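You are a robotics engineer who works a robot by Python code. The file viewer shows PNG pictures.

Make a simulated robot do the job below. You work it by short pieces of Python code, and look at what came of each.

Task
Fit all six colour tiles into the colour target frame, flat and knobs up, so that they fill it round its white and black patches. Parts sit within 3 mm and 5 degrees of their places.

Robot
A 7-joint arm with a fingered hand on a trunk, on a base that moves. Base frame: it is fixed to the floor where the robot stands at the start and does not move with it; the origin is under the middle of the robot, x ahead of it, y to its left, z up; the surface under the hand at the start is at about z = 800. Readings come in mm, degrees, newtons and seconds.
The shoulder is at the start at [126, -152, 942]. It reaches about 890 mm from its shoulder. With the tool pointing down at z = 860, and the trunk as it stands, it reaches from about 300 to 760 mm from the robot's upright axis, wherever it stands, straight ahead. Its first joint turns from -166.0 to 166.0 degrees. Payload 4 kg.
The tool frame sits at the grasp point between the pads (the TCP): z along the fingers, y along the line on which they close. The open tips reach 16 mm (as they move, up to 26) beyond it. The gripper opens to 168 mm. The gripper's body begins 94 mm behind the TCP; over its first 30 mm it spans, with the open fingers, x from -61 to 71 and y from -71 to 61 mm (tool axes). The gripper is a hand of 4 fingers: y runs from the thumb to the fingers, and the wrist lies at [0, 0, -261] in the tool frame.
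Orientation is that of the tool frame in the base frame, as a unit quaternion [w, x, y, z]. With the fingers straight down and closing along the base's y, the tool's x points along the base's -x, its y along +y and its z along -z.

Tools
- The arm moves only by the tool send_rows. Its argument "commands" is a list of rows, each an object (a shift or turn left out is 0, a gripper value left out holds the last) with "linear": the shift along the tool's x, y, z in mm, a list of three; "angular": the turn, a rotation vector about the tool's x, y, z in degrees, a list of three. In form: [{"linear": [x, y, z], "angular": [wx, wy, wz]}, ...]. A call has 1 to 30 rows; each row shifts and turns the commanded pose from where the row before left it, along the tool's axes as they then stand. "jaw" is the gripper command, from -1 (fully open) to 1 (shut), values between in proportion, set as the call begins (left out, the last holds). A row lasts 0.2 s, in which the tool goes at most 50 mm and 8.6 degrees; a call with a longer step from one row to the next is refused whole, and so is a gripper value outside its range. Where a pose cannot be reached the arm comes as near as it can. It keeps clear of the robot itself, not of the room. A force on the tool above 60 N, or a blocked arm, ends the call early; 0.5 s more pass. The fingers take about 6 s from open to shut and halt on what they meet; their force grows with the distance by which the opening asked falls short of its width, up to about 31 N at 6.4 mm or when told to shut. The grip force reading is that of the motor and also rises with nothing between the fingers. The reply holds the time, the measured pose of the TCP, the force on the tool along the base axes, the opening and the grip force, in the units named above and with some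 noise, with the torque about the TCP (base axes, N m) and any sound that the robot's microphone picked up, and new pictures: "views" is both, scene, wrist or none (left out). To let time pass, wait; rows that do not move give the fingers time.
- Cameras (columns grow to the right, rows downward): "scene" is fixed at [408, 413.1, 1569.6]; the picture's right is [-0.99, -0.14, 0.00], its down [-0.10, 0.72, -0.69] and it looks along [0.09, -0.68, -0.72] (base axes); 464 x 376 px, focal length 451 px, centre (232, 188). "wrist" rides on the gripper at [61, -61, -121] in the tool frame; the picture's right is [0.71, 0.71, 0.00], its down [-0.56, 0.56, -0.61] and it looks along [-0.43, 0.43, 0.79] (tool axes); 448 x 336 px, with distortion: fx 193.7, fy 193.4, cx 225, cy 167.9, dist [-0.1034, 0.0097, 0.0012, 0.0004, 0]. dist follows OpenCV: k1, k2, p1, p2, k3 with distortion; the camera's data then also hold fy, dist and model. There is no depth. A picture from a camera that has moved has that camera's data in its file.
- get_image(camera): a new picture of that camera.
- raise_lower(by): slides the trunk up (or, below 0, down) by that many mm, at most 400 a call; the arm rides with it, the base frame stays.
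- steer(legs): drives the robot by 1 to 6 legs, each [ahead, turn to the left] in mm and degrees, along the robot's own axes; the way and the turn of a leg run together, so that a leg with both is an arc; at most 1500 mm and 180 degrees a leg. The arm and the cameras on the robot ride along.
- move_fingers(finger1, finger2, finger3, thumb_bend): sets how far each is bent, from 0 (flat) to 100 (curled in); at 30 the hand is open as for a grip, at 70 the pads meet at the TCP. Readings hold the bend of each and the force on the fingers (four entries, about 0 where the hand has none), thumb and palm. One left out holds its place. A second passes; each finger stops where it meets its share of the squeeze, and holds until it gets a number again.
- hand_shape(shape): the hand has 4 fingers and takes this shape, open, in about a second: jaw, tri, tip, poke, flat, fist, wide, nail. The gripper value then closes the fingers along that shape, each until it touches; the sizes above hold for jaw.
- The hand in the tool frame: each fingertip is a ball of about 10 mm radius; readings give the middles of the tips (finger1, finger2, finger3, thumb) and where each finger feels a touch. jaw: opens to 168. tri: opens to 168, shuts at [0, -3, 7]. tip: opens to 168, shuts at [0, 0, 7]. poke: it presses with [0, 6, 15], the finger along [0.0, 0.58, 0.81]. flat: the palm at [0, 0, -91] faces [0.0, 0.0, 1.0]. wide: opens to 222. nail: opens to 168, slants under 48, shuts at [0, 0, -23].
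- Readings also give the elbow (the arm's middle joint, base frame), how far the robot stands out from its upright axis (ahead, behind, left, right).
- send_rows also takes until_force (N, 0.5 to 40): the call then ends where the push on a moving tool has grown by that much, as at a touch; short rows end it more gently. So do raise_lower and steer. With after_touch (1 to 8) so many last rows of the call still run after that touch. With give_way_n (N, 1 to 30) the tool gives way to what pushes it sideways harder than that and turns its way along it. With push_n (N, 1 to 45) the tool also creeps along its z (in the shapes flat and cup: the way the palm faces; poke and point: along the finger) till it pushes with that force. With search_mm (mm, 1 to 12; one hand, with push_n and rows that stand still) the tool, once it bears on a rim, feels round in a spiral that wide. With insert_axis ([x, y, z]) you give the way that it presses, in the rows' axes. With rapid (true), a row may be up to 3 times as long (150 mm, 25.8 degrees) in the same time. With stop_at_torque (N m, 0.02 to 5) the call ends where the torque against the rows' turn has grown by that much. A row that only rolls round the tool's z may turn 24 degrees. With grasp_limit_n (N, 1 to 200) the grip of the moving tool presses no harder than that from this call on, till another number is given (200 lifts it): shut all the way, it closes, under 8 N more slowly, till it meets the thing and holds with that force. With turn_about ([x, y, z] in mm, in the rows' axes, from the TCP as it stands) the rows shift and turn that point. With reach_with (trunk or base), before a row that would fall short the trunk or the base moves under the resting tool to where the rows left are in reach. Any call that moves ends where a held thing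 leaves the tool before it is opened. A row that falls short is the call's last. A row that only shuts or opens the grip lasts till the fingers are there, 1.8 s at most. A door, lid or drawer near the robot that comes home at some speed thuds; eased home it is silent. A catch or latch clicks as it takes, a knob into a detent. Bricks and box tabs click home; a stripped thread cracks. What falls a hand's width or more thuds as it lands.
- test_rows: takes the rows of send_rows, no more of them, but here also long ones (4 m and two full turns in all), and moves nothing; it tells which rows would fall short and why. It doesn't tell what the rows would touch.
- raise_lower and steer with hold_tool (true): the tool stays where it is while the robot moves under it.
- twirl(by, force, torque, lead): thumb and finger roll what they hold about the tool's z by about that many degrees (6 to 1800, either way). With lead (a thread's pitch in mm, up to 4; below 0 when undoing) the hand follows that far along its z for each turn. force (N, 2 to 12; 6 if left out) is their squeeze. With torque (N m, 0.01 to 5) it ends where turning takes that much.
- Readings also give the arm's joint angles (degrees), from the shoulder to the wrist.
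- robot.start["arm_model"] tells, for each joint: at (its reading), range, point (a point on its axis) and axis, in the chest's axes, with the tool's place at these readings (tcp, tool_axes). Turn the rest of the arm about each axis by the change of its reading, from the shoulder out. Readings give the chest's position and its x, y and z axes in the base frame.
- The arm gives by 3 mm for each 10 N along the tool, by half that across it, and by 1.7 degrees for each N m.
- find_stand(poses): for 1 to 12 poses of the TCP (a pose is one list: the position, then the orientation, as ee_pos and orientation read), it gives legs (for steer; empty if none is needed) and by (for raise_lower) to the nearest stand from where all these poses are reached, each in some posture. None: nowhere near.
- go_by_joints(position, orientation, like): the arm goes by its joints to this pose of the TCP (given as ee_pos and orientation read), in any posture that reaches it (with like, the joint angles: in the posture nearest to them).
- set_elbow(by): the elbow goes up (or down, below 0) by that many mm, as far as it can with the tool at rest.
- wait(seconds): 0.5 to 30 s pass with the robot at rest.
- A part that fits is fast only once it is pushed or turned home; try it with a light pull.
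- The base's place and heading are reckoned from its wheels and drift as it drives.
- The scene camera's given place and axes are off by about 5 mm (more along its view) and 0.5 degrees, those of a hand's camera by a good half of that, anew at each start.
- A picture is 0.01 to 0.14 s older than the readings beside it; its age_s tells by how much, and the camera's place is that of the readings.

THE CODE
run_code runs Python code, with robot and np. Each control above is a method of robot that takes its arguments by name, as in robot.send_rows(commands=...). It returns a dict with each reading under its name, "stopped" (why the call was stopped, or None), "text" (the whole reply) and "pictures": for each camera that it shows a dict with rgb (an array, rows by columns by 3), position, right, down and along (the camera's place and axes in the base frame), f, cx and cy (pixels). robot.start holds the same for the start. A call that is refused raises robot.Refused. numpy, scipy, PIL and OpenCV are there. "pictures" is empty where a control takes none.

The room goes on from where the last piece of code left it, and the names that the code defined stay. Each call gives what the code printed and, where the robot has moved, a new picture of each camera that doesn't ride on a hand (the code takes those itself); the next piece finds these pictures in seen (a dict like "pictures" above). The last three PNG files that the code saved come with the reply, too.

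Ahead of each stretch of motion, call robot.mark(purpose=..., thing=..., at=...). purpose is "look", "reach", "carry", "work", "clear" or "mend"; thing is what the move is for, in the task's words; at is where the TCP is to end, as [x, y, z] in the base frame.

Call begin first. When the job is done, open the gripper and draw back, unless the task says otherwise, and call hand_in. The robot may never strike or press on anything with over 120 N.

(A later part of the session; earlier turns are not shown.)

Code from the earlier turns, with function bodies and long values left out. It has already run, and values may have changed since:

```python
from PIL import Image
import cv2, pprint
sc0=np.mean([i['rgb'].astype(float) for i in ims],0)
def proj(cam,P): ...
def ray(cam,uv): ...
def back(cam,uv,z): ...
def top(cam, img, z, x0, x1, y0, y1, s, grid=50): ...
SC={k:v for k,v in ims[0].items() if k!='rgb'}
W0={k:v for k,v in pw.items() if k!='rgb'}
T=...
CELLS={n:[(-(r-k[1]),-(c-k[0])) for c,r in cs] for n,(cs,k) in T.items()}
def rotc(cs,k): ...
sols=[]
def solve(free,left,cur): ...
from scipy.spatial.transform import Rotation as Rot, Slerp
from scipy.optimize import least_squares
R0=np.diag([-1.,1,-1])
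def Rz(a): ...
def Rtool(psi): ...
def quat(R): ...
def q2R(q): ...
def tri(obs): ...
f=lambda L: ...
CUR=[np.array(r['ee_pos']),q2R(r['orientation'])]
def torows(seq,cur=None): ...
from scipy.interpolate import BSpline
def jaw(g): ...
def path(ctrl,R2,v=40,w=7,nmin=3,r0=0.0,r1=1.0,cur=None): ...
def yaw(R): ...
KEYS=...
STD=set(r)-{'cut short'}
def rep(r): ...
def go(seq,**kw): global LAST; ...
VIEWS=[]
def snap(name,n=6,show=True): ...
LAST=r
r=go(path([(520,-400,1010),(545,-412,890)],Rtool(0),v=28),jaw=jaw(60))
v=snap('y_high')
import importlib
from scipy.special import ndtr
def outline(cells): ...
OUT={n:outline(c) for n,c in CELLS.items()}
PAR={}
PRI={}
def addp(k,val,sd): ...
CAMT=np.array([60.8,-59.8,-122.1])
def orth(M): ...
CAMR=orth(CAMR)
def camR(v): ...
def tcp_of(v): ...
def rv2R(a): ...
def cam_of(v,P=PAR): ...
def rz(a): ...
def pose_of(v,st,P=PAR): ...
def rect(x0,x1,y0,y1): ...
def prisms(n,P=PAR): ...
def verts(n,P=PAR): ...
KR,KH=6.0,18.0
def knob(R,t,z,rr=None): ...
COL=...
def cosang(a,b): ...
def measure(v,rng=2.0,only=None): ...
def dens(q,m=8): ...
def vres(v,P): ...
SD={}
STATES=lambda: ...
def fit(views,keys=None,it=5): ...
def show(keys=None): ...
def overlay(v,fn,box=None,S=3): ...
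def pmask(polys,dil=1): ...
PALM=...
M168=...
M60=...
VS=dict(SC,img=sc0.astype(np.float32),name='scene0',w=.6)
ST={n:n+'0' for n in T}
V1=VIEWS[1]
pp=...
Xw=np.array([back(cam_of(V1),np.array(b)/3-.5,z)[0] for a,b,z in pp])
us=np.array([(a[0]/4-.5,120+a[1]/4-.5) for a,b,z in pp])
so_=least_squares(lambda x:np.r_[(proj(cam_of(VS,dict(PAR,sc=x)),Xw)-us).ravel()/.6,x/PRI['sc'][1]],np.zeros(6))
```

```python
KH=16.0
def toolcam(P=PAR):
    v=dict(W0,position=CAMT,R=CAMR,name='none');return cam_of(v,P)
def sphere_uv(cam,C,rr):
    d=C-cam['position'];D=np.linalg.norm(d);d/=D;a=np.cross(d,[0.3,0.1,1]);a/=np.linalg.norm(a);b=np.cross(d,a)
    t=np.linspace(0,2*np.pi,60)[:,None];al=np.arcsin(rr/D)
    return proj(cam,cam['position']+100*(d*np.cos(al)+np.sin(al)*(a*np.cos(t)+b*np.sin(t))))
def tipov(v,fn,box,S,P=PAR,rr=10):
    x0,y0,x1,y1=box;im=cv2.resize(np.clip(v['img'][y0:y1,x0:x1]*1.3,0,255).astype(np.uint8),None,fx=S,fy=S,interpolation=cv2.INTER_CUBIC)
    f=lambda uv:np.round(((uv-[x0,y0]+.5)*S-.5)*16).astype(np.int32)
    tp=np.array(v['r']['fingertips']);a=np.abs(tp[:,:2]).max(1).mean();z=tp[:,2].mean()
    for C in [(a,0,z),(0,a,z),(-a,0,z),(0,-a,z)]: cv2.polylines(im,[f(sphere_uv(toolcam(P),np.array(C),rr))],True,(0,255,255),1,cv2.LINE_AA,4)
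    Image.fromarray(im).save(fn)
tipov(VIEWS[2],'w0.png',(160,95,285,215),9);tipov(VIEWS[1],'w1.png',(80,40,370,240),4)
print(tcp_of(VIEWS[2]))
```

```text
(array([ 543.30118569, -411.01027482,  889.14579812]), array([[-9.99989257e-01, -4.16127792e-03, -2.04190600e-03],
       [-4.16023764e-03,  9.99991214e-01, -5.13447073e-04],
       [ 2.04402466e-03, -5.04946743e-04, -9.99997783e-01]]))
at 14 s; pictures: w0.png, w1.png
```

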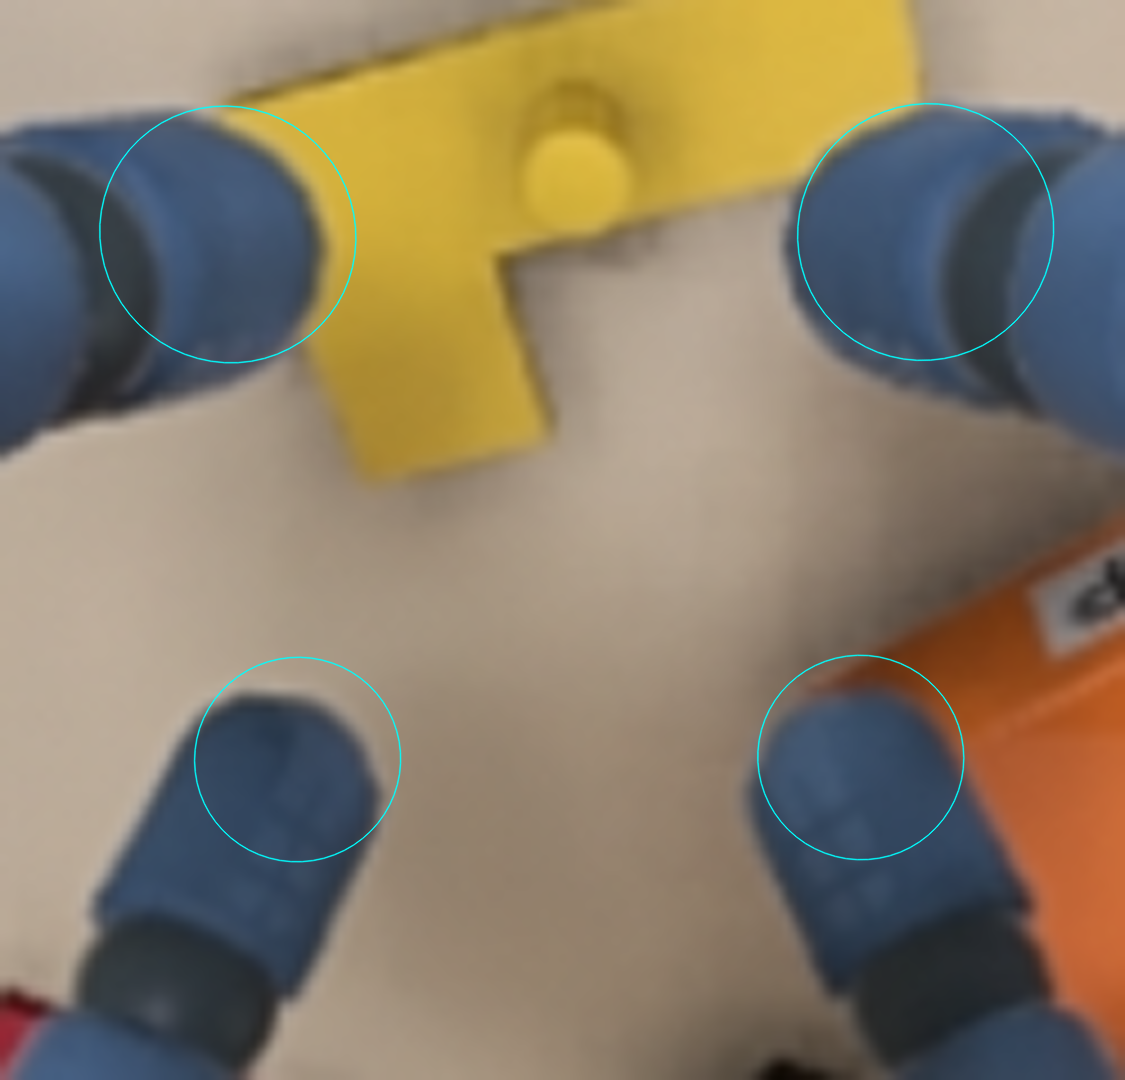

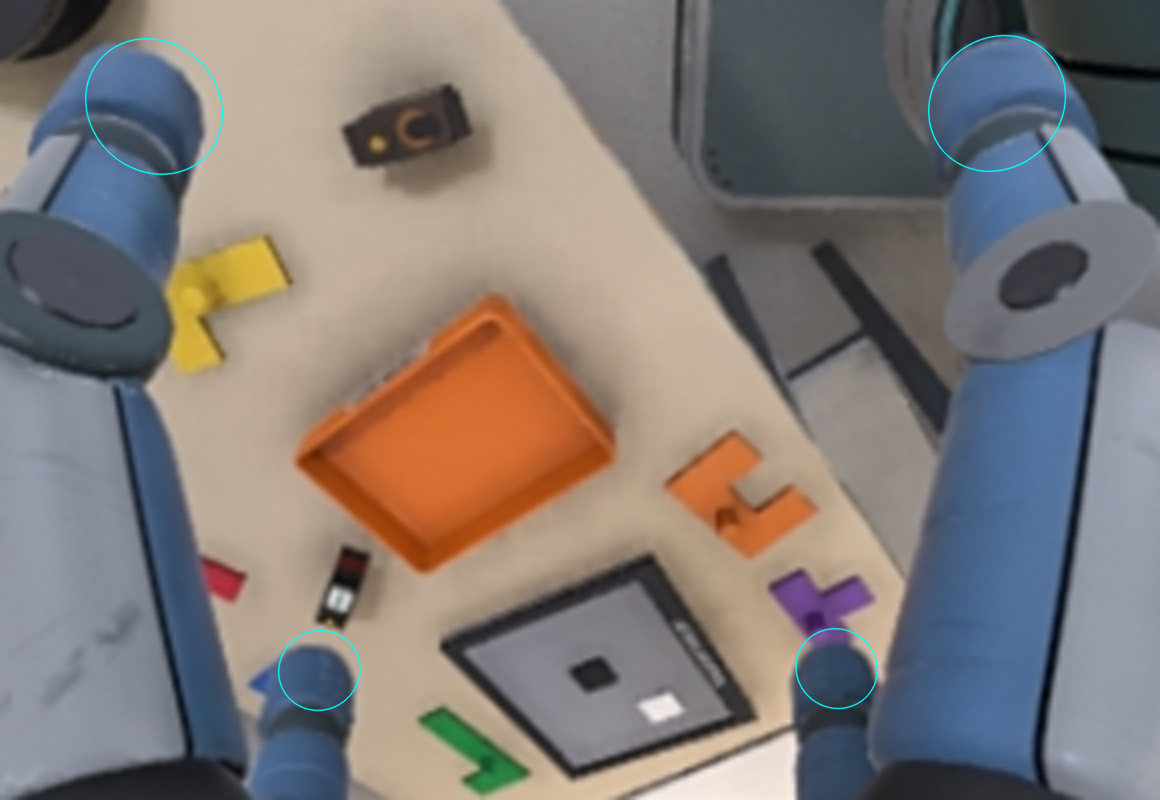

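```python
PRI['he']=(np.array([1.4,-1.5,0,0,0,0]),np.array([.5,1.2,2.5,.3,.3,.3]))
fit(VIEWS);show(['he','zt','yellow0'])
def sync(v=None): CUR[:]=list(tcp_of(v or VIEWS[-1]))
sync()
x,y,_=PAR['yellow0']
r=go(path([(x,y,860),(x,y,832)],Rtool(0),v=15,nmin=6),jaw=jaw(26))
v=snap('y_low');print(tcp_of(v)[0],Rot.from_matrix(tcp_of(v)[1]@R0.T).as_rotvec(degrees=True))
```

```text
he [ 1.37 -1.53  0.71  0.03  0.1   0.22] +- [0.5  1.16 2.04 0.12 0.11 0.14]
zt [800.95] +- [1.77]
yellow0 [ 536.69 -415.86  -29.49] +- [1.34 1.28 0.28]
{'stopped': None, 't': 15.3, 'ee_pos': [538.2, -416.7, 833.3], 'ft_force': [0.6, 0.3, -0.2], 'torque': [0.0, 0.0, 0.02], 'finger_gap': 25.6, 'grip_force': 0.0, 'finger forces': [0.0, 0.1, 0.1, 0.1, 0.0, 0.0], 'fingertips': [[21.9, -0.5, 6.8], [0.1, 22.4, 6.5], [-21.4, -0.7, 6.6], [0.0, -21.9, 6.0]], 'joint angles': [9.1, -28.0, 21.0, 110.0, -0.4, 48.8, -114.8], 'chest position': [63.7, -84.7, 1022.2]} {"joints allow a turn about the tool's z of": [310.0, -60.0]}
 yaw -0.34 cmd [ 536.69 -415.86  832.  ] 0.0
[ 538.36209571 -417.55418477  830.05421254] [ 0.20690973 -0.22288051 -0.27561028]
at 15 s; pictures: scene, w0.png
```

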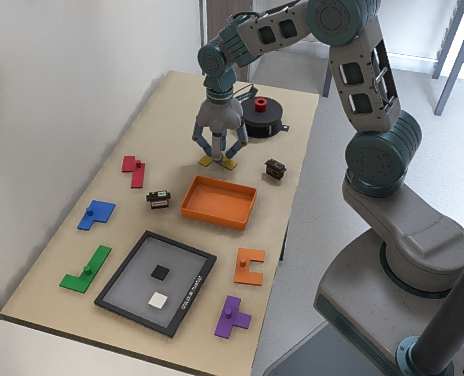

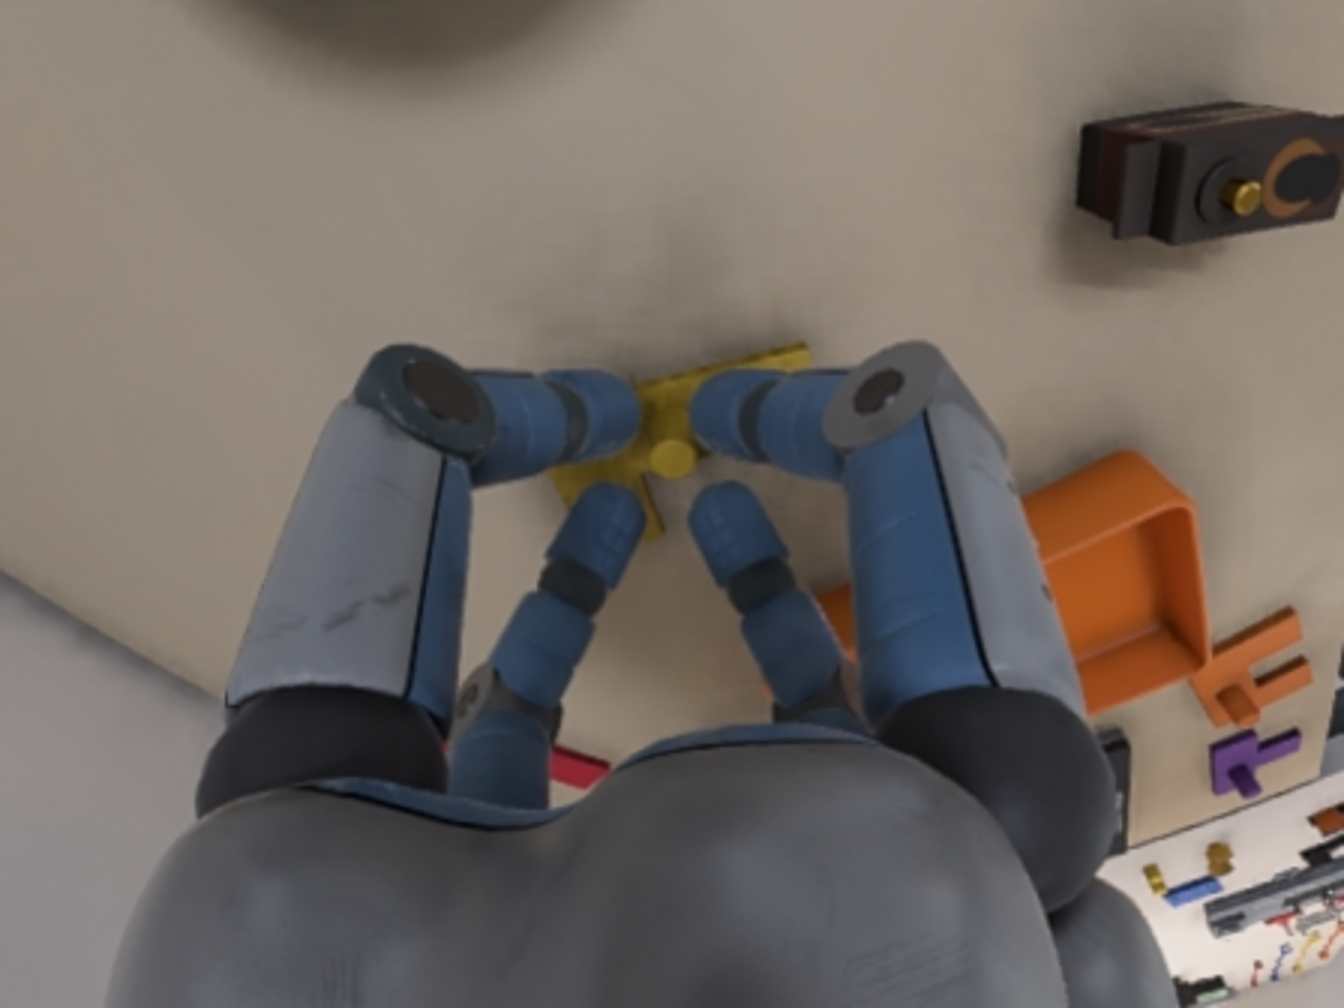

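```python
import time
for i in range(3):
    p=robot.get_image(camera='wrist')['pictures']['wrist'];print(p['position'],p['right'],p['age_s']);time.sleep(.3)
print(v['position'])
M26=pmask([PALM,[(222,700),(325,410),(372,355),(410,340),(470,368),(610,368),(643,395),(638,440),(560,465),(472,490),(462,690),(440,730)],[(445,740),(490,650),(545,560),(590,487),(625,482),(647,515),(605,600),(590,660),(562,710),(550,810),(440,800)],[(772,725),(742,630),(688,525),(697,490),(740,478),(790,555),(845,660),(860,690),(845,485),(750,460),(700,445),(688,400),(720,368),(860,365),(915,338),(945,355),(1005,450),(1090,720),(1100,790)]])
v['mask']=M26|pmask([[(1130,450),(1200,500),(1213,670),(1090,715),(1020,495)]]);v['obj']={n:ST[n] for n in('yellow','red','orange','purple')}
VSD=[.7,.7,.7,.15,.15,.15]
for vv in VIEWS[1:]: addp('v_'+vv['name'],[0]*6,VSD)
for rg in(3,3,2,1.2):
    measure(v,rg);fit(VIEWS)
show();print([(len(vres(vv,PAR)),vres(vv,PAR).std().round(2)) for vv in VIEWS])
overlay(v,'w0.png',(165,95,290,195),10)
def true_tcp(v):
    c=cam_of(v);tc=toolcam();R=camR(c)@camR(tc).T
    return c['position']-R@tc['position'],R
print(true_tcp(v)[0])
```

```text
[ 476.8 -477.5  951.7] [-7.037e-01  7.105e-01 -2.000e-04] 0.109
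[ 476.8 -477.5  951.7] [-7.037e-01  7.105e-01 -2.000e-04] 0.109
[ 476.8 -477.5  951.7] [-7.037e-01  7.105e-01 -2.000e-04] 0.109
[ 476.8 -477.5  951.7]
he [ 1.37 -1.47  0.17  0.02  0.06  0.2 ] +- [0.5  1.16 2.07 0.14 0.15 0.17]
sc [ 2.77  1.53 -5.32  0.51  0.53 -0.39] +- [3.82 3.52 4.72 0.18 0.2  0.2 ]
zt [799.97] +- [1.82]
th [4.24] +- [0.34]
c [28.17] +- [0.15]
g [0.47] +- [0.13]
fl [6.26] +- [0.59]
rim [5.64] +- [0.72]
ph [5.39] +- [0.71]
fg [0.74] +- [0.32]
pg [0.67] +- [0.27]
rw [ 8.7  14.98] +- [0.41 0.44]
frame [609.93 -49.87 -16.  ] +- [2.1  2.06 0.24]
yellow0 [ 536.9  -416.33  -29.62] +- [1.44 1.35 0.31]
red0 [ 734.75 -360.11   10.7 ] +- [2.3  1.78 0.98]
green0 [747.64 -44.69  -9.73] +- [2.53 2.4  0.6 ]
orange0 [ 445.63 -109.18    0.45] +- [1.75 1.8  0.43]
blue0 [ 798.2  -193.56   -3.89] +- [2.53 2.29 1.52]
purple0 [459.42   7.18  -8.69] +- [2.01 2.21 0.82]
v_start [ 0.04 -0.11  0.08  0.04  0.04  0.03] +- [0.65 0.63 0.64 0.11 0.11 0.1 ]
v_y_high [-0.3  -0.27  0.08 -0.01 -0.05  0.04] +- [0.56 0.55 0.54 0.11 0.1  0.09]
v_y_low [ 0.2   0.39 -0.14 -0.02  0.02 -0.02] +- [0.55 0.55 0.58 0.12 0.11 0.1 ]
[(122, np.float64(0.23)), (57, np.float64(0.58)), (40, np.float64(0.22)), (19, np.float64(0.38))]
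[ 538.36926657 -417.17782824  830.43954133]
at 15 s; pictures: w0.png
```

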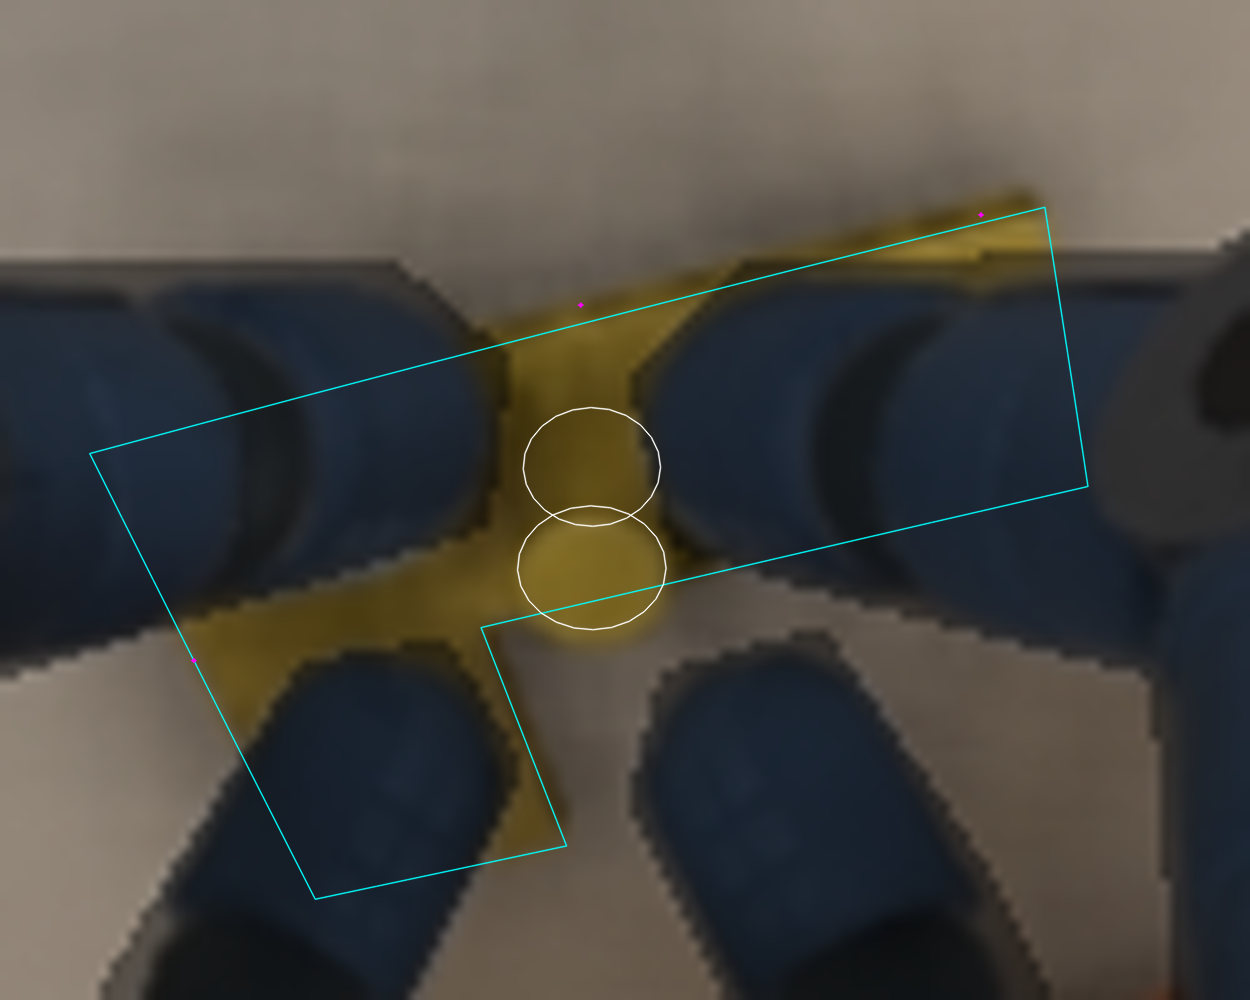

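```python
KH=18.0
CUR[:]=[true_tcp(v)[0]+[0,0,.6],Rtool(0)]
x,y,_=PAR['yellow0']
r=go(path([(x,y,827),(x,y,823)],Rtool(0),v=4,nmin=3),until_force=4)
if not r['stopped']:
    r=go([tuple(CUR)]*6,jaw=1,grasp_limit_n=14)
v=snap('y_grip');print(tcp_of(v)[0],Rot.from_matrix(tcp_of(v)[1]@R0.T).as_rotvec(degrees=True));print(r['text'])
```

```text
{'stopped': None, 't': 16.5, 'ee_pos': [537.4, -414.9, 824.5], 'ft_force': [0.4, 0.1, 0.3], 'torque': [0.01, -0.01, 0.04], 'finger_gap': 25.7, 'grip_force': 0.0, 'finger forces': [0.0, 0.0, 0.0, 0.1, 0.0, 0.0], 'fingertips': [[21.9, -0.5, 6.8], [0.1, 22.4, 6.5], [-21.4, -0.7, 6.6], [0.0, -21.9, 6.0]], 'joint angles': [9.1, -28.2, 21.8, 110.8, -0.4, 47.3, -114.7], 'chest position': [63.8, -84.8, 1022.2]} {"joints allow a turn about the tool's z of": [310.0, -60.0]}
 yaw -0.34 cmd [ 536.9  -416.33  823.  ] 0.0
{'stopped': None, 't': 18.6, 'ee_pos': [537.4, -415.1, 824.5], 'ft_force': [0.1, 0.3, 0.0], 'torque': [-0.02, 0.03, 0.04], 'finger_gap': 8.2, 'grip_force': 14.3, 'finger forces': [13.3, 12.7, 12.4, 0.1, 13.2, 0.0], 'fingertips': [[14.6, -0.3, 6.3], [-0.7, 13.1, 6.8], [-11.7, 0.0, 5.6], [0.2, -13.6, 6.2]], 'joint angles': [9.1, -28.1, 21.8, 110.8, -0.4, 47.3, -114.7], 'chest position': [63.8, -84.8, 1022.2]} {'mean force': [0.17, -0.13, 0.21], 'touch': [[6.4, 0.4, 7.2], [-0.3, 5.4, 6.7], [-6.0, 0.1, 6.4], [-0.6, -6.0, 5.4]], "joints allow a turn about the tool's z of": [310.0, -60.0]}
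 yaw -0.34 cmd [ 536.9  -416.33  823.  ] 0.0
[ 536.57502603 -416.05713435  822.7075579 ] [ 0.2187523  -0.1676828  -0.20871605]
t: 18.6
ee_pos: [537.4, -415.1, 824.5]
orientation: [0.001, 0.003, 1.0, 0.0]
ft_force: [0.1, 0.3, 0.0]
mean force: [0.17, -0.13, 0.21]
torque: [-0.02, 0.03, 0.04]
finger_gap: 8.2
grip_force: 14.3
shape: jaw
bend: [68.0, 68.0, 69.0, 68.0]
finger forces: [13.3, 12.7, 12.4, 0.1, 13.2, 0.0]
fingertips: [[14.6, -0.3, 6.3], [-0.7, 13.1, 6.8], [-11.7, 0.0, 5.6], [0.2, -13.6, 6.2]]
touch: [[6.4, 0.4, 7.2], [-0.3, 5.4, 6.7], [-6.0, 0.1, 6.4], [-0.6, -6.0, 5.4]]
joint angles: [9.1, -28.1, 21.8, 110.8, -0.4, 47.3, -114.7]
elbow: [325.1, -315.6, 1254.8]
joints allow a turn about the tool's z of: [310.0, -60.0]
trunk travel left (down, up): [-506.0, 84.0]
robot x, y, heading: [61.4, -84.8, -44.1]
stands out: [629.0, 262.0, 267.0, 267.0]
chest position: [63.8, -84.8, 1022.2]
chest axes: [[0.7155, -0.6986, 0.0], [0.6986, 0.7155, -0.0001], [0.0001, 0.0, 1.0]]
at 19 s; pictures: scene, w0.png
```

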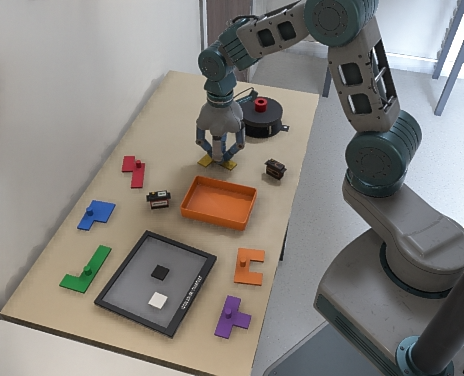

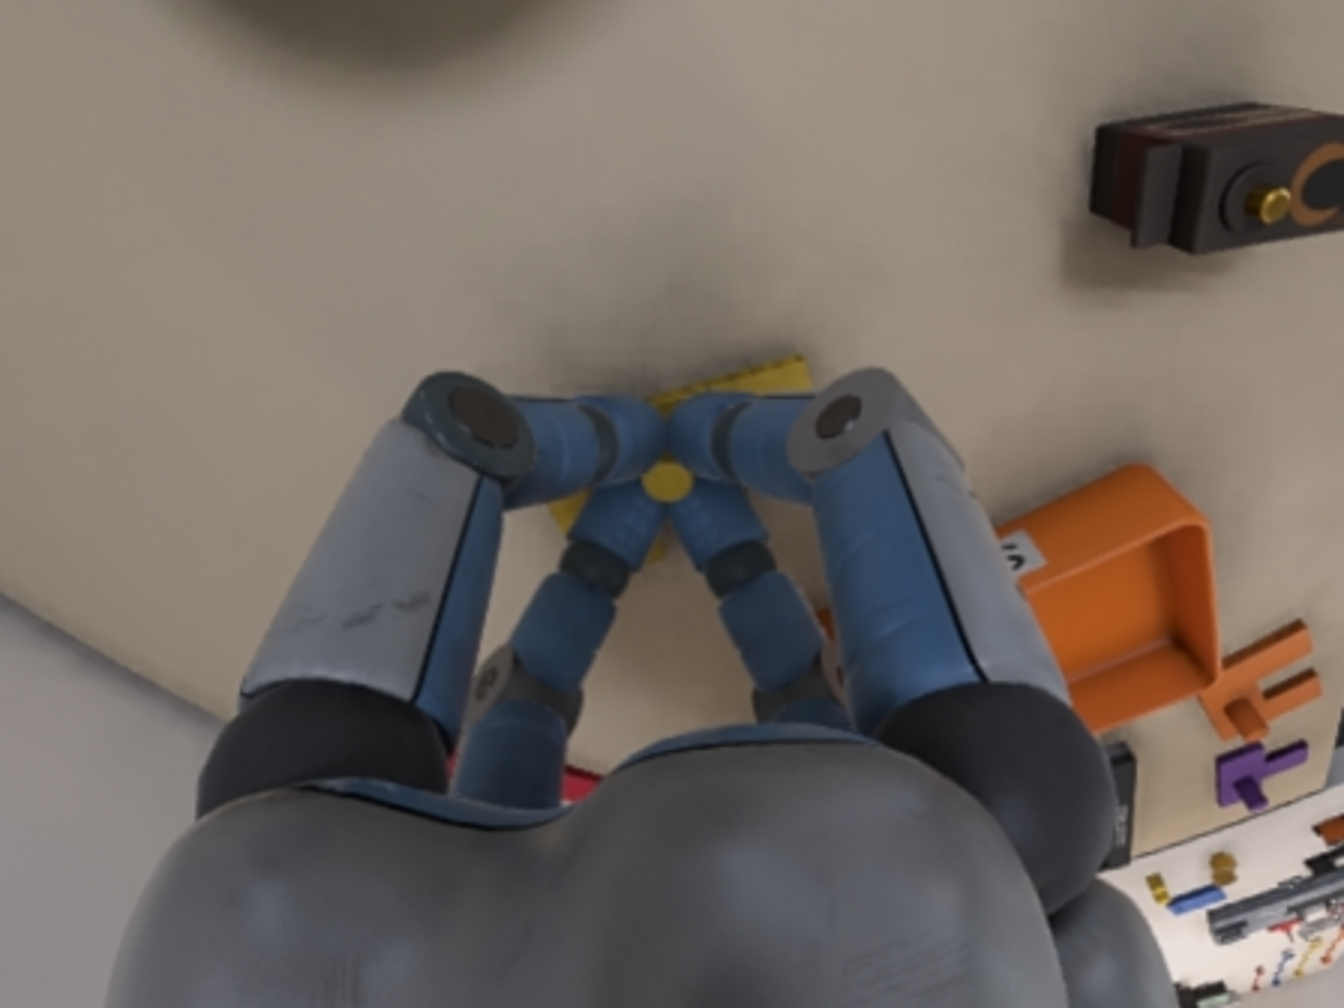

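```python
def target(n,off=(0,0)):
    k,o,_=sols[0][n];f=PAR['frame'];c=PAR['c'][0]
    p=np.array([f[0],f[1],0])+rz(f[2])@np.array([(o[0]+2)*c+off[0],(o[1]+2.5)*c+off[1],0])
    return p[0],p[1],(f[2]+90*k+180)%360-180
tx,ty,ta=target('yellow');print(tx,ty,ta)
robot.mark(purpose='carry',thing='yellow colour tile',at=[float(tx),float(ty),829])
CUR[:]=[CUR[0],rv2R([.2,-.19,-.25])@R0]
x,y=CUR[0][:2]
r=go(path([(x,y,850),(x,y,910),(tx,ty-60,910),(tx,ty,880)],Rtool(ta-PAR['yellow0'][2]-.25),v=36,r0=.15))
v=snap('y_over');print(tcp_of(v)[0],Rot.from_matrix(tcp_of(v)[1]@CUR[1].T).as_rotvec(degrees=True))
```

```text
544.118040129446 -74.95626438569418 -106.00242160698946
{'stopped': None, 't': 22.7, 'ee_pos': [544.5, -74.3, 880.5], 'ft_force': [0.5, 0.9, 1.0], 'torque': [0.01, -0.01, -0.02], 'finger_gap': 9.8, 'grip_force': 14.0, 'finger forces': [15.4, 13.4, 13.3, 0.0, 13.6, 0.0], 'fingertips': [[12.7, 0.3, 6.2], [0.7, 13.0, 6.2], [-12.1, 0.2, 6.2], [0.2, -13.6, 6.2]], 'joint angles': [-34.0, -27.2, 0.3, 126.4, 0.3, 53.5, 3.2], 'chest position': [63.8, -84.7, 1022.2]} {'touch': [[7.0, 0.2, 7.3], [0.7, 6.0, 6.7], [-5.4, -0.4, 6.5], [0.1, -6.5, 6.6]], "joints allow a turn about the tool's z of": [190.0, -180.0]}
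 yaw -76.6 cmd [544.12 -74.96 880.  ] -76.63
[543.07772305 -74.11605795 880.07067607] [-0.24747413  0.17982456  0.0294176 ]
at 23 s; pictures: scene, w0.png
```

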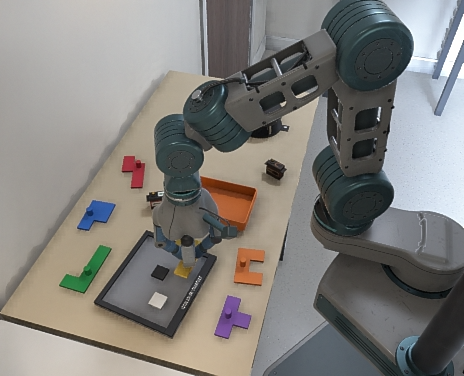

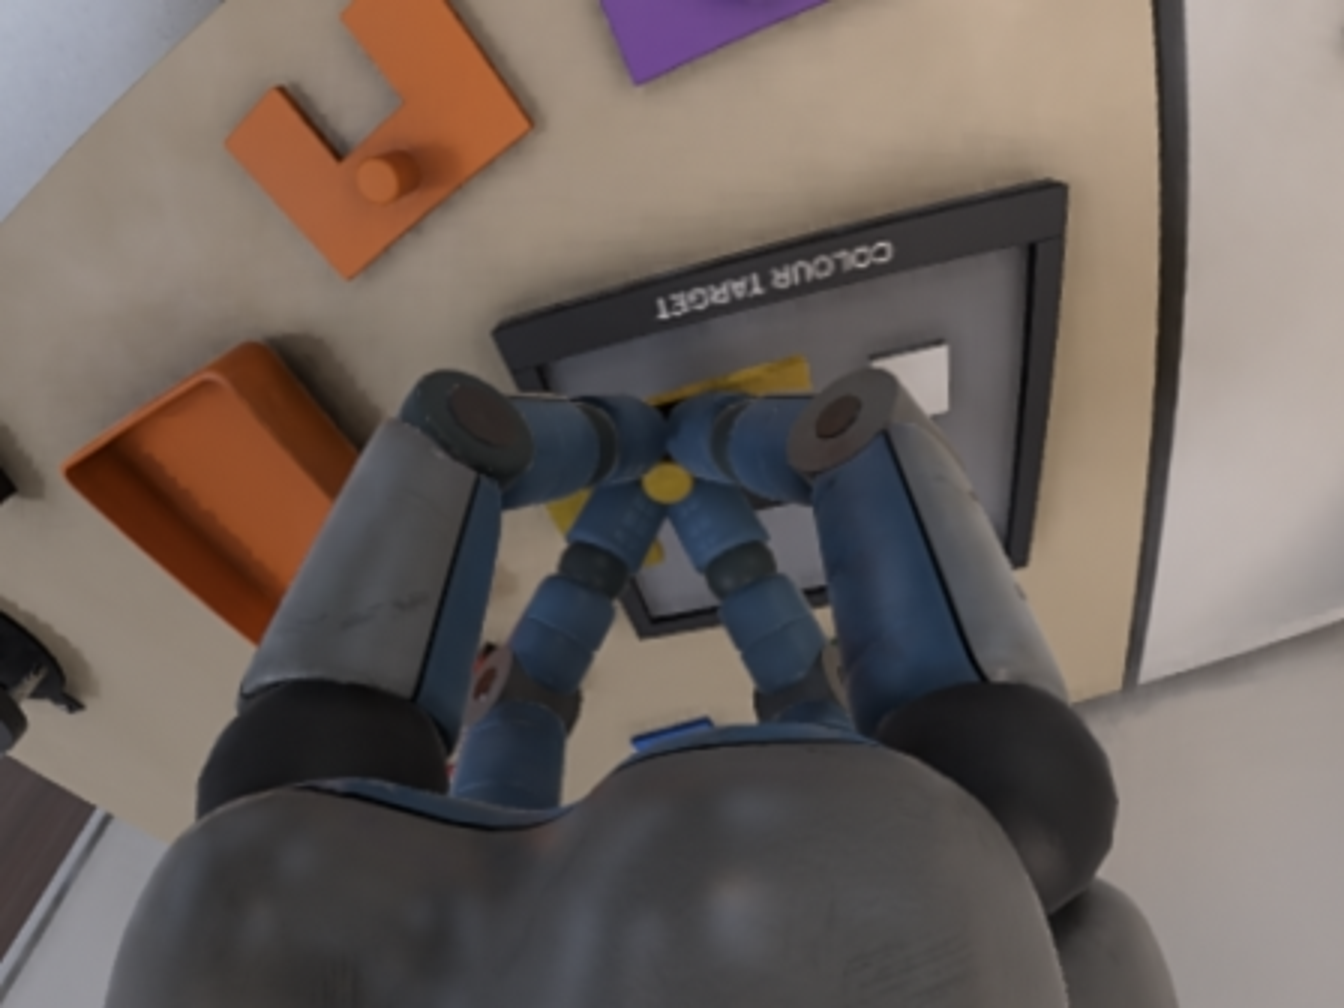

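```python
from scipy.ndimage import map_coordinates
M12=pmask([PALM,[(240,693),(375,437),(400,417),(418,383),(445,370),(485,378),(510,393),(625,393),(655,405),(668,422),(685,400),(720,391),(815,393),(845,373),(880,366),(905,385),(965,465),(1068,695),(1100,790),(855,735),(815,505),(750,490),(768,535),(778,570),(825,640),(850,730),(757,722),(755,690),(718,620),(705,575),(680,545),(668,515),(645,565),(615,600),(613,630),(582,685),(580,720),(563,740),(563,810),(450,800),(460,735),(478,665),(510,640),(530,595),(557,570),(568,535),(590,490),(560,500),(503,512),(490,620),(455,740)]],0)
addp('kn',[6,18],[.3,1]);addp('fs',[0,0,0],[.4,.7,.7])
def pose_of(v,st,P=PAR):
    p=P[st]
    if len(p)==6:
        c=cam_of(v,P);tc=toolcam(P);M=lambda c:np.c_[c['right'],c['down'],c['along']]
        R=M(c)@M(tc).T;t=c['position']-R@tc['position'];L=R@R0
        Ro=L@rv2R([p[4],p[5],0])@rz(p[2])
        return Ro,t+L@np.array([p[0],p[1],p[3]+16])-16*Ro[:,2]
    return rz(p[2]),np.array([p[0],p[1],P['zt'][0]+(P['fl'][0] if st.endswith('F') else 0)])
def measure(v,rng=2.0,only=None):
    cam=cam_of(v);img=v['img'];H,W=img.shape[:2];sig=.55 if 'dist' in v else .4
    mask=v.get('mask',np.zeros((H,W),np.uint8)).copy();sil={}
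    def vis(V):
        dd=V-cam['position'];return (dd@cam['along']/np.linalg.norm(dd,axis=1)).min()>.4
    for n,st in v['obj'].items():
        if n=='frame':continue
        R,t=pose_of(v,st);Kp=np.vstack([knob(R,t,0),knob(R,t,KH)])
        if not vis(Kp):continue
        cv2.fillConvexPoly(mask,cv2.convexHull(np.round(proj(cam,Kp)).astype(np.int32)),1)
        if not st.endswith('0'):
            m=np.zeros((H,W),np.uint8);V=verts(n)@R.T+t;k=len(V)//2
            for q in (V[:k],V[k:])[:1 if st.endswith('F') else 2]: cv2.fillPoly(m,[np.round(proj(cam,dens(q))).astype(np.int32)],1)
            sil[n]=(cv2.dilate(m,np.ones((3,3),np.uint8)),t[2])
    v.setdefault('obs',{});v.setdefault('kobs',{})
    for n,st in v['obj'].items():
        if only and n not in only: continue
        R,t=pose_of(v,st);V=verts(n)@R.T+t;o=0;ob=[];mk=mask.copy();held=len(PAR[st])==6
        for n2,(m,z2) in sil.items():
            if n2!=n and z2>t[2]-3: mk|=m
        for pi,(poly,_,_) in enumerate(prisms(n)):
            k=len(poly)
            for e in range(k):
                i,j=o+e,o+(e+1)%k;A,B=V[i],V[j];dz=V[i+k]-A
                tt=np.linspace(0,1,41);Q=A+tt[:,None]*(B-A);dd=Q-cam['position'];ok=dd@cam['along']/np.linalg.norm(dd,axis=1)>.45
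                if ok.sum()<3:continue
                tt=tt[ok];S_=np.r_[0,np.cumsum(np.linalg.norm(np.diff(proj(cam,Q[ok]),axis=0),axis=1))];L=S_[-1]
                if L<7:continue
                nw=np.cross(B-A,R[:,2]);nw/=np.linalg.norm(nw)
                ts=np.interp(np.linspace(1.5,L-1.5,max(1,int(round((L-3)/(5 if held else 8))))+1),S_,tt)
                for ta,tb in zip(ts,ts[1:]):
                    tm=(ta+tb)/2;M=A+tm*(B-A)
                    a,b,m,mo,mb=proj(cam,[A+ta*(B-A),A+tb*(B-A),M,M+nw,M+dz])
                    hl=np.linalg.norm(b-a)/2;tg=(b-a)/2/hl;nr=np.array([tg[1],-tg[0]])
                    if nr@(mo-m)<0:nr=-nr
                    w=max(0,nr@(mb-m));rad=int(hl+w+rng+4)
                    if not(4<m[0]<W-5 and 4<m[1]<H-5):continue
                    xs,ys=np.meshgrid(np.arange(max(0,int(m[0])-rad),min(W,int(m[0])+rad+1)),np.arange(max(0,int(m[1])-rad),min(H,int(m[1])+rad+1)))
                    q=np.c_[xs.ravel(),ys.ravel()];d=(q-m)@nr;s=(q-m)@tg
                    if w>1: s=s-np.clip(d/w,0,1)*(tg@(mb-m))
                    sel=(abs(s)<=hl)&(d>-rng-1.6)&(d<w+rng+1.6)&(mk[q[:,1],q[:,0]]==0);q=q[sel];d=d[sel]
                    if min((d<-.7).sum(),(d>w+.7).sum())<max(4,2.2*hl):continue
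                    I=img[q[:,1],q[:,0]].astype(float);ds=np.arange(-rng,rng+.01,.05)
                    p1=ndtr((d[None]-ds[:,None])/sig);p2=ndtr((d[None]-ds[:,None]-w)/sig)
                    X=np.stack([1-p1,p1-p2,p2],-1);reg=np.array([-.6,1,0])*np.sqrt(hl*2)*(1.0 if w<1.8 else .2)
                    G=X.transpose(0,2,1)@X+np.outer(reg,reg)+1e-6*np.eye(3);Bv=X.transpose(0,2,1)@I;C=np.linalg.solve(G,Bv)
                    err=(I*I).sum()-(C*Bv).sum((1,2));bi=err.argmin()
                    if bi in(0,len(ds)-1):continue
                    Ct,Cs,Cb=C[bi];rms=np.sqrt(max(err[bi],0)/len(q));con=np.linalg.norm(Ct-Cb)
                    if con<22 or rms>.22*con:continue
                    if n!='frame':
                        if cosang(Ct,COL[n])>11 or cosang(Cb,COL[n])<9:continue
                    elif cosang(Ct+10,(1,1,1))>9 or (Ct.sum()>Cb.sum())!=(pi==2):continue
                    wt_=np.sqrt(hl/4)/(.18+rms/con)
                    c1,c2=np.sum((Ct-Cs)**2),np.sum((Cs-Cb)**2)
                    lv=0 if w==0 else c2/(c1+c2)
                    ob.append([i,j,k,tm,lv,*(m+nr*(ds[bi]+lv*w)),*nr,wt_])
            o+=2*k
        v['obs'][n]=np.array(ob).reshape(-1,10)
        if held or n==v.get('knob'):
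            ko=[];kr,kh=PAR['kn'];c0=proj(cam,t+R[:,2]*(PAR['th'][0]+kh))
            Ct=np.array([map_coordinates(img[...,ch],[[c0[1]],[c0[0]]],order=1)[0] for ch in range(3)])
            for an in np.arange(16)*np.pi/8:
                f=lambda a:proj(cam,R@np.array([kr*np.cos(a),kr*np.sin(a),PAR['th'][0]+kh])+t)
                m=f(an);tg=f(an+.05)-f(an-.05);nr=np.array([tg[1],-tg[0]])/np.linalg.norm(tg);nr*=np.sign(nr@(m-c0))
                d=np.arange(-rng-1.2,rng+1.21,.2);q=m+d[:,None]*nr
                I=np.stack([map_coordinates(img[...,ch],q.T[::-1],order=1) for ch in range(3)],1).astype(float);ds=np.arange(-rng,rng+.01,.05)
                p1=ndtr((d[None]-ds[:,None])/.7);X=np.stack([1-p1,p1],-1);Bv=X.transpose(0,2,1)@I;C=np.linalg.solve(X.transpose(0,2,1)@X,Bv)
                err=(I*I).sum()-(C*Bv).sum((1,2));bi=err.argmin();con=np.linalg.norm(C[bi,0]-C[bi,1]);rms=np.sqrt(max(err[bi],0)/len(d))
                if bi in(0,len(ds)-1) or con<18 or rms>.2*con or np.linalg.norm(C[bi,0]-Ct)>.5*con:continue
                ko.append([an,*(m+nr*ds[bi]),*nr,.6/(.18+rms/con)])
            v['kobs'][n]=np.array(ko).reshape(-1,6)
def vres(v,P):
    cam=cam_of(v,P);out=[np.zeros(0)]
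    for n,ob in v['obs'].items():
        if n not in v['obj']:continue
        R,t=pose_of(v,v['obj'][n],P)
        if len(ob):
            V=verts(n,P)@R.T+t;i,j,k=ob[:,:3].astype(int).T
            X=V[i]+ob[:,3:4]*(V[j]-V[i])+ob[:,4:5]*(V[i+k]-V[i])
            out.append(((proj(cam,X)-ob[:,5:7])*ob[:,7:9]).sum(1)*ob[:,9]*v.get('w',1))
        ko=v.get('kobs',{}).get(n,[])
        if len(ko):
            kr,kh=P['kn'];X=np.c_[kr*np.cos(ko[:,0]),kr*np.sin(ko[:,0]),np.full(len(ko),P['th'][0]+kh)]@R.T+t
            out.append(((proj(cam,X)-ko[:,1:3])*ko[:,3:5]).sum(1)*ko[:,5])
    return np.concatenate(out)
VD=lambda n:[x for x in VIEWS if x['name']==n][0]
def addview(v,mask,objs,held=None):
    v['mask']=mask;v['obj']={n:ST[n] for n in objs};addp('v_'+v['name'],[0]*6,VSD);keys=['v_'+v['name']]
    if held:
        n,a=held;st=n+'H'+v['name'];addp(st,[0,0,a,-23,0,0],[2,2,4,1.5,.7,.7]);v['obj'][n]=st;keys.append(st)
    for rg in(4,3,2,1.2): measure(v,rg);fit([v],keys)
def refit(rg=1.2):
    for vv in VIEWS: measure(vv,rg)
    fit(VIEWS);print([(vv['name'],len(vres(vv,PAR)),float(vres(vv,PAR).std().round(2))) for vv in VIEWS])
VD('y_low')['knob']='yellow'
addview(VD('y_grip'),M12|pmask([[(1140,462),(1210,515),(1225,685),(1070,735),(995,525)]]),['orange','purple'],('yellow',-29.4))
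addview(v,M12,['orange','purple','frame'],('yellow',-29.4))
refit(2);refit();refit();show()
overlay(v,'w0.png',(60,0,380,230),4);overlay(v,'w1.png',(170,105,285,200),10)
```

```text
[('scene0', 137, 0.23), ('start', 57, 0.51), ('y_high', 47, 0.25), ('y_low', 48, 0.34), ('y_grip', 47, 0.29), ('y_over', 164, 0.32)]
[('scene0', 136, 0.22), ('start', 65, 0.8), ('y_high', 45, 0.23), ('y_low', 45, 0.38), ('y_grip', 43, 0.33), ('y_over', 160, 0.31)]
[('scene0', 136, 0.22), ('start', 64, 0.8), ('y_high', 44, 0.22), ('y_low', 45, 0.38), ('y_grip', 43, 0.33), ('y_over', 159, 0.3)]
he [ 1.44 -2.48  0.88 -0.04 -0.01  0.17] +- [0.46 0.76 1.19 0.15 0.12 0.12]
sc [ 2.78  0.16 -3.45  0.47  0.58 -0.37] +- [2.88 2.68 3.6  0.15 0.16 0.14]
zt [799.59] +- [0.99]
th [4.5] +- [0.21]
c [28.09] +- [0.1]
g [0.51] +- [0.06]
fl [7.04] +- [0.43]
rim [5.22] +- [0.52]
ph [4.94] +- [0.38]
fg [0.54] +- [0.19]
pg [0.46] +- [0.13]
rw [ 9.5  15.32] +- [0.26 0.17]
frame [608.92 -51.28 -16.08] +- [0.91 0.9  0.15]
yellow0 [ 536.21 -416.69  -29.69] +- [0.76 0.76 0.22]
red0 [ 733.44 -360.97   10.84] +- [1.03 1.02 0.5 ]
green0 [746.82 -46.42  -9.73] +- [1.08 1.2  0.52]
orange0 [ 445.25 -110.36    0.47] +- [1.05 0.77 0.2 ]
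blue0 [ 796.94 -194.97   -4.01] +- [1.14 1.19 1.18]
purple0 [459.22   5.59  -8.85] +- [1.15 0.99 0.35]
v_start [-0.05 -0.4  -0.07  0.01  0.02  0.04] +- [0.62 0.59 0.6  0.09 0.1  0.09]
v_y_high [-0.39 -0.16 -0.06  0.03  0.02  0.12] +- [0.49 0.5  0.47 0.1  0.09 0.08]
v_y_low [ 0.35  0.56 -0.7  -0.07  0.02 -0.02] +- [0.48 0.47 0.49 0.1  0.08 0.08]
kn [ 6.11 17.81] +- [0.06 0.27]
fs [-0.02 -0.21  0.13] +- [0.26 0.45 0.53]
v_y_grip [ 0.    0.38 -0.01 -0.01 -0.07  0.05] +- [0.64 0.57 0.63 0.12 0.1  0.11]
yellowHy_grip [ -0.28   0.38 -27.35 -22.65  -0.16  -0.18] +- [0.7  0.67 0.41 0.95 0.44 0.37]
v_y_over [ 0.26 -0.53  0.71  0.    0.01 -0.18] +- [0.65 0.6  0.53 0.1  0.1  0.1 ]
yellowHy_over [ -0.17   0.27 -27.31 -22.11  -0.17  -0.46] +- [0.69 0.66 0.38 0.94 0.44 0.34]
at 23 s; pictures: w0.png, w1.png
```

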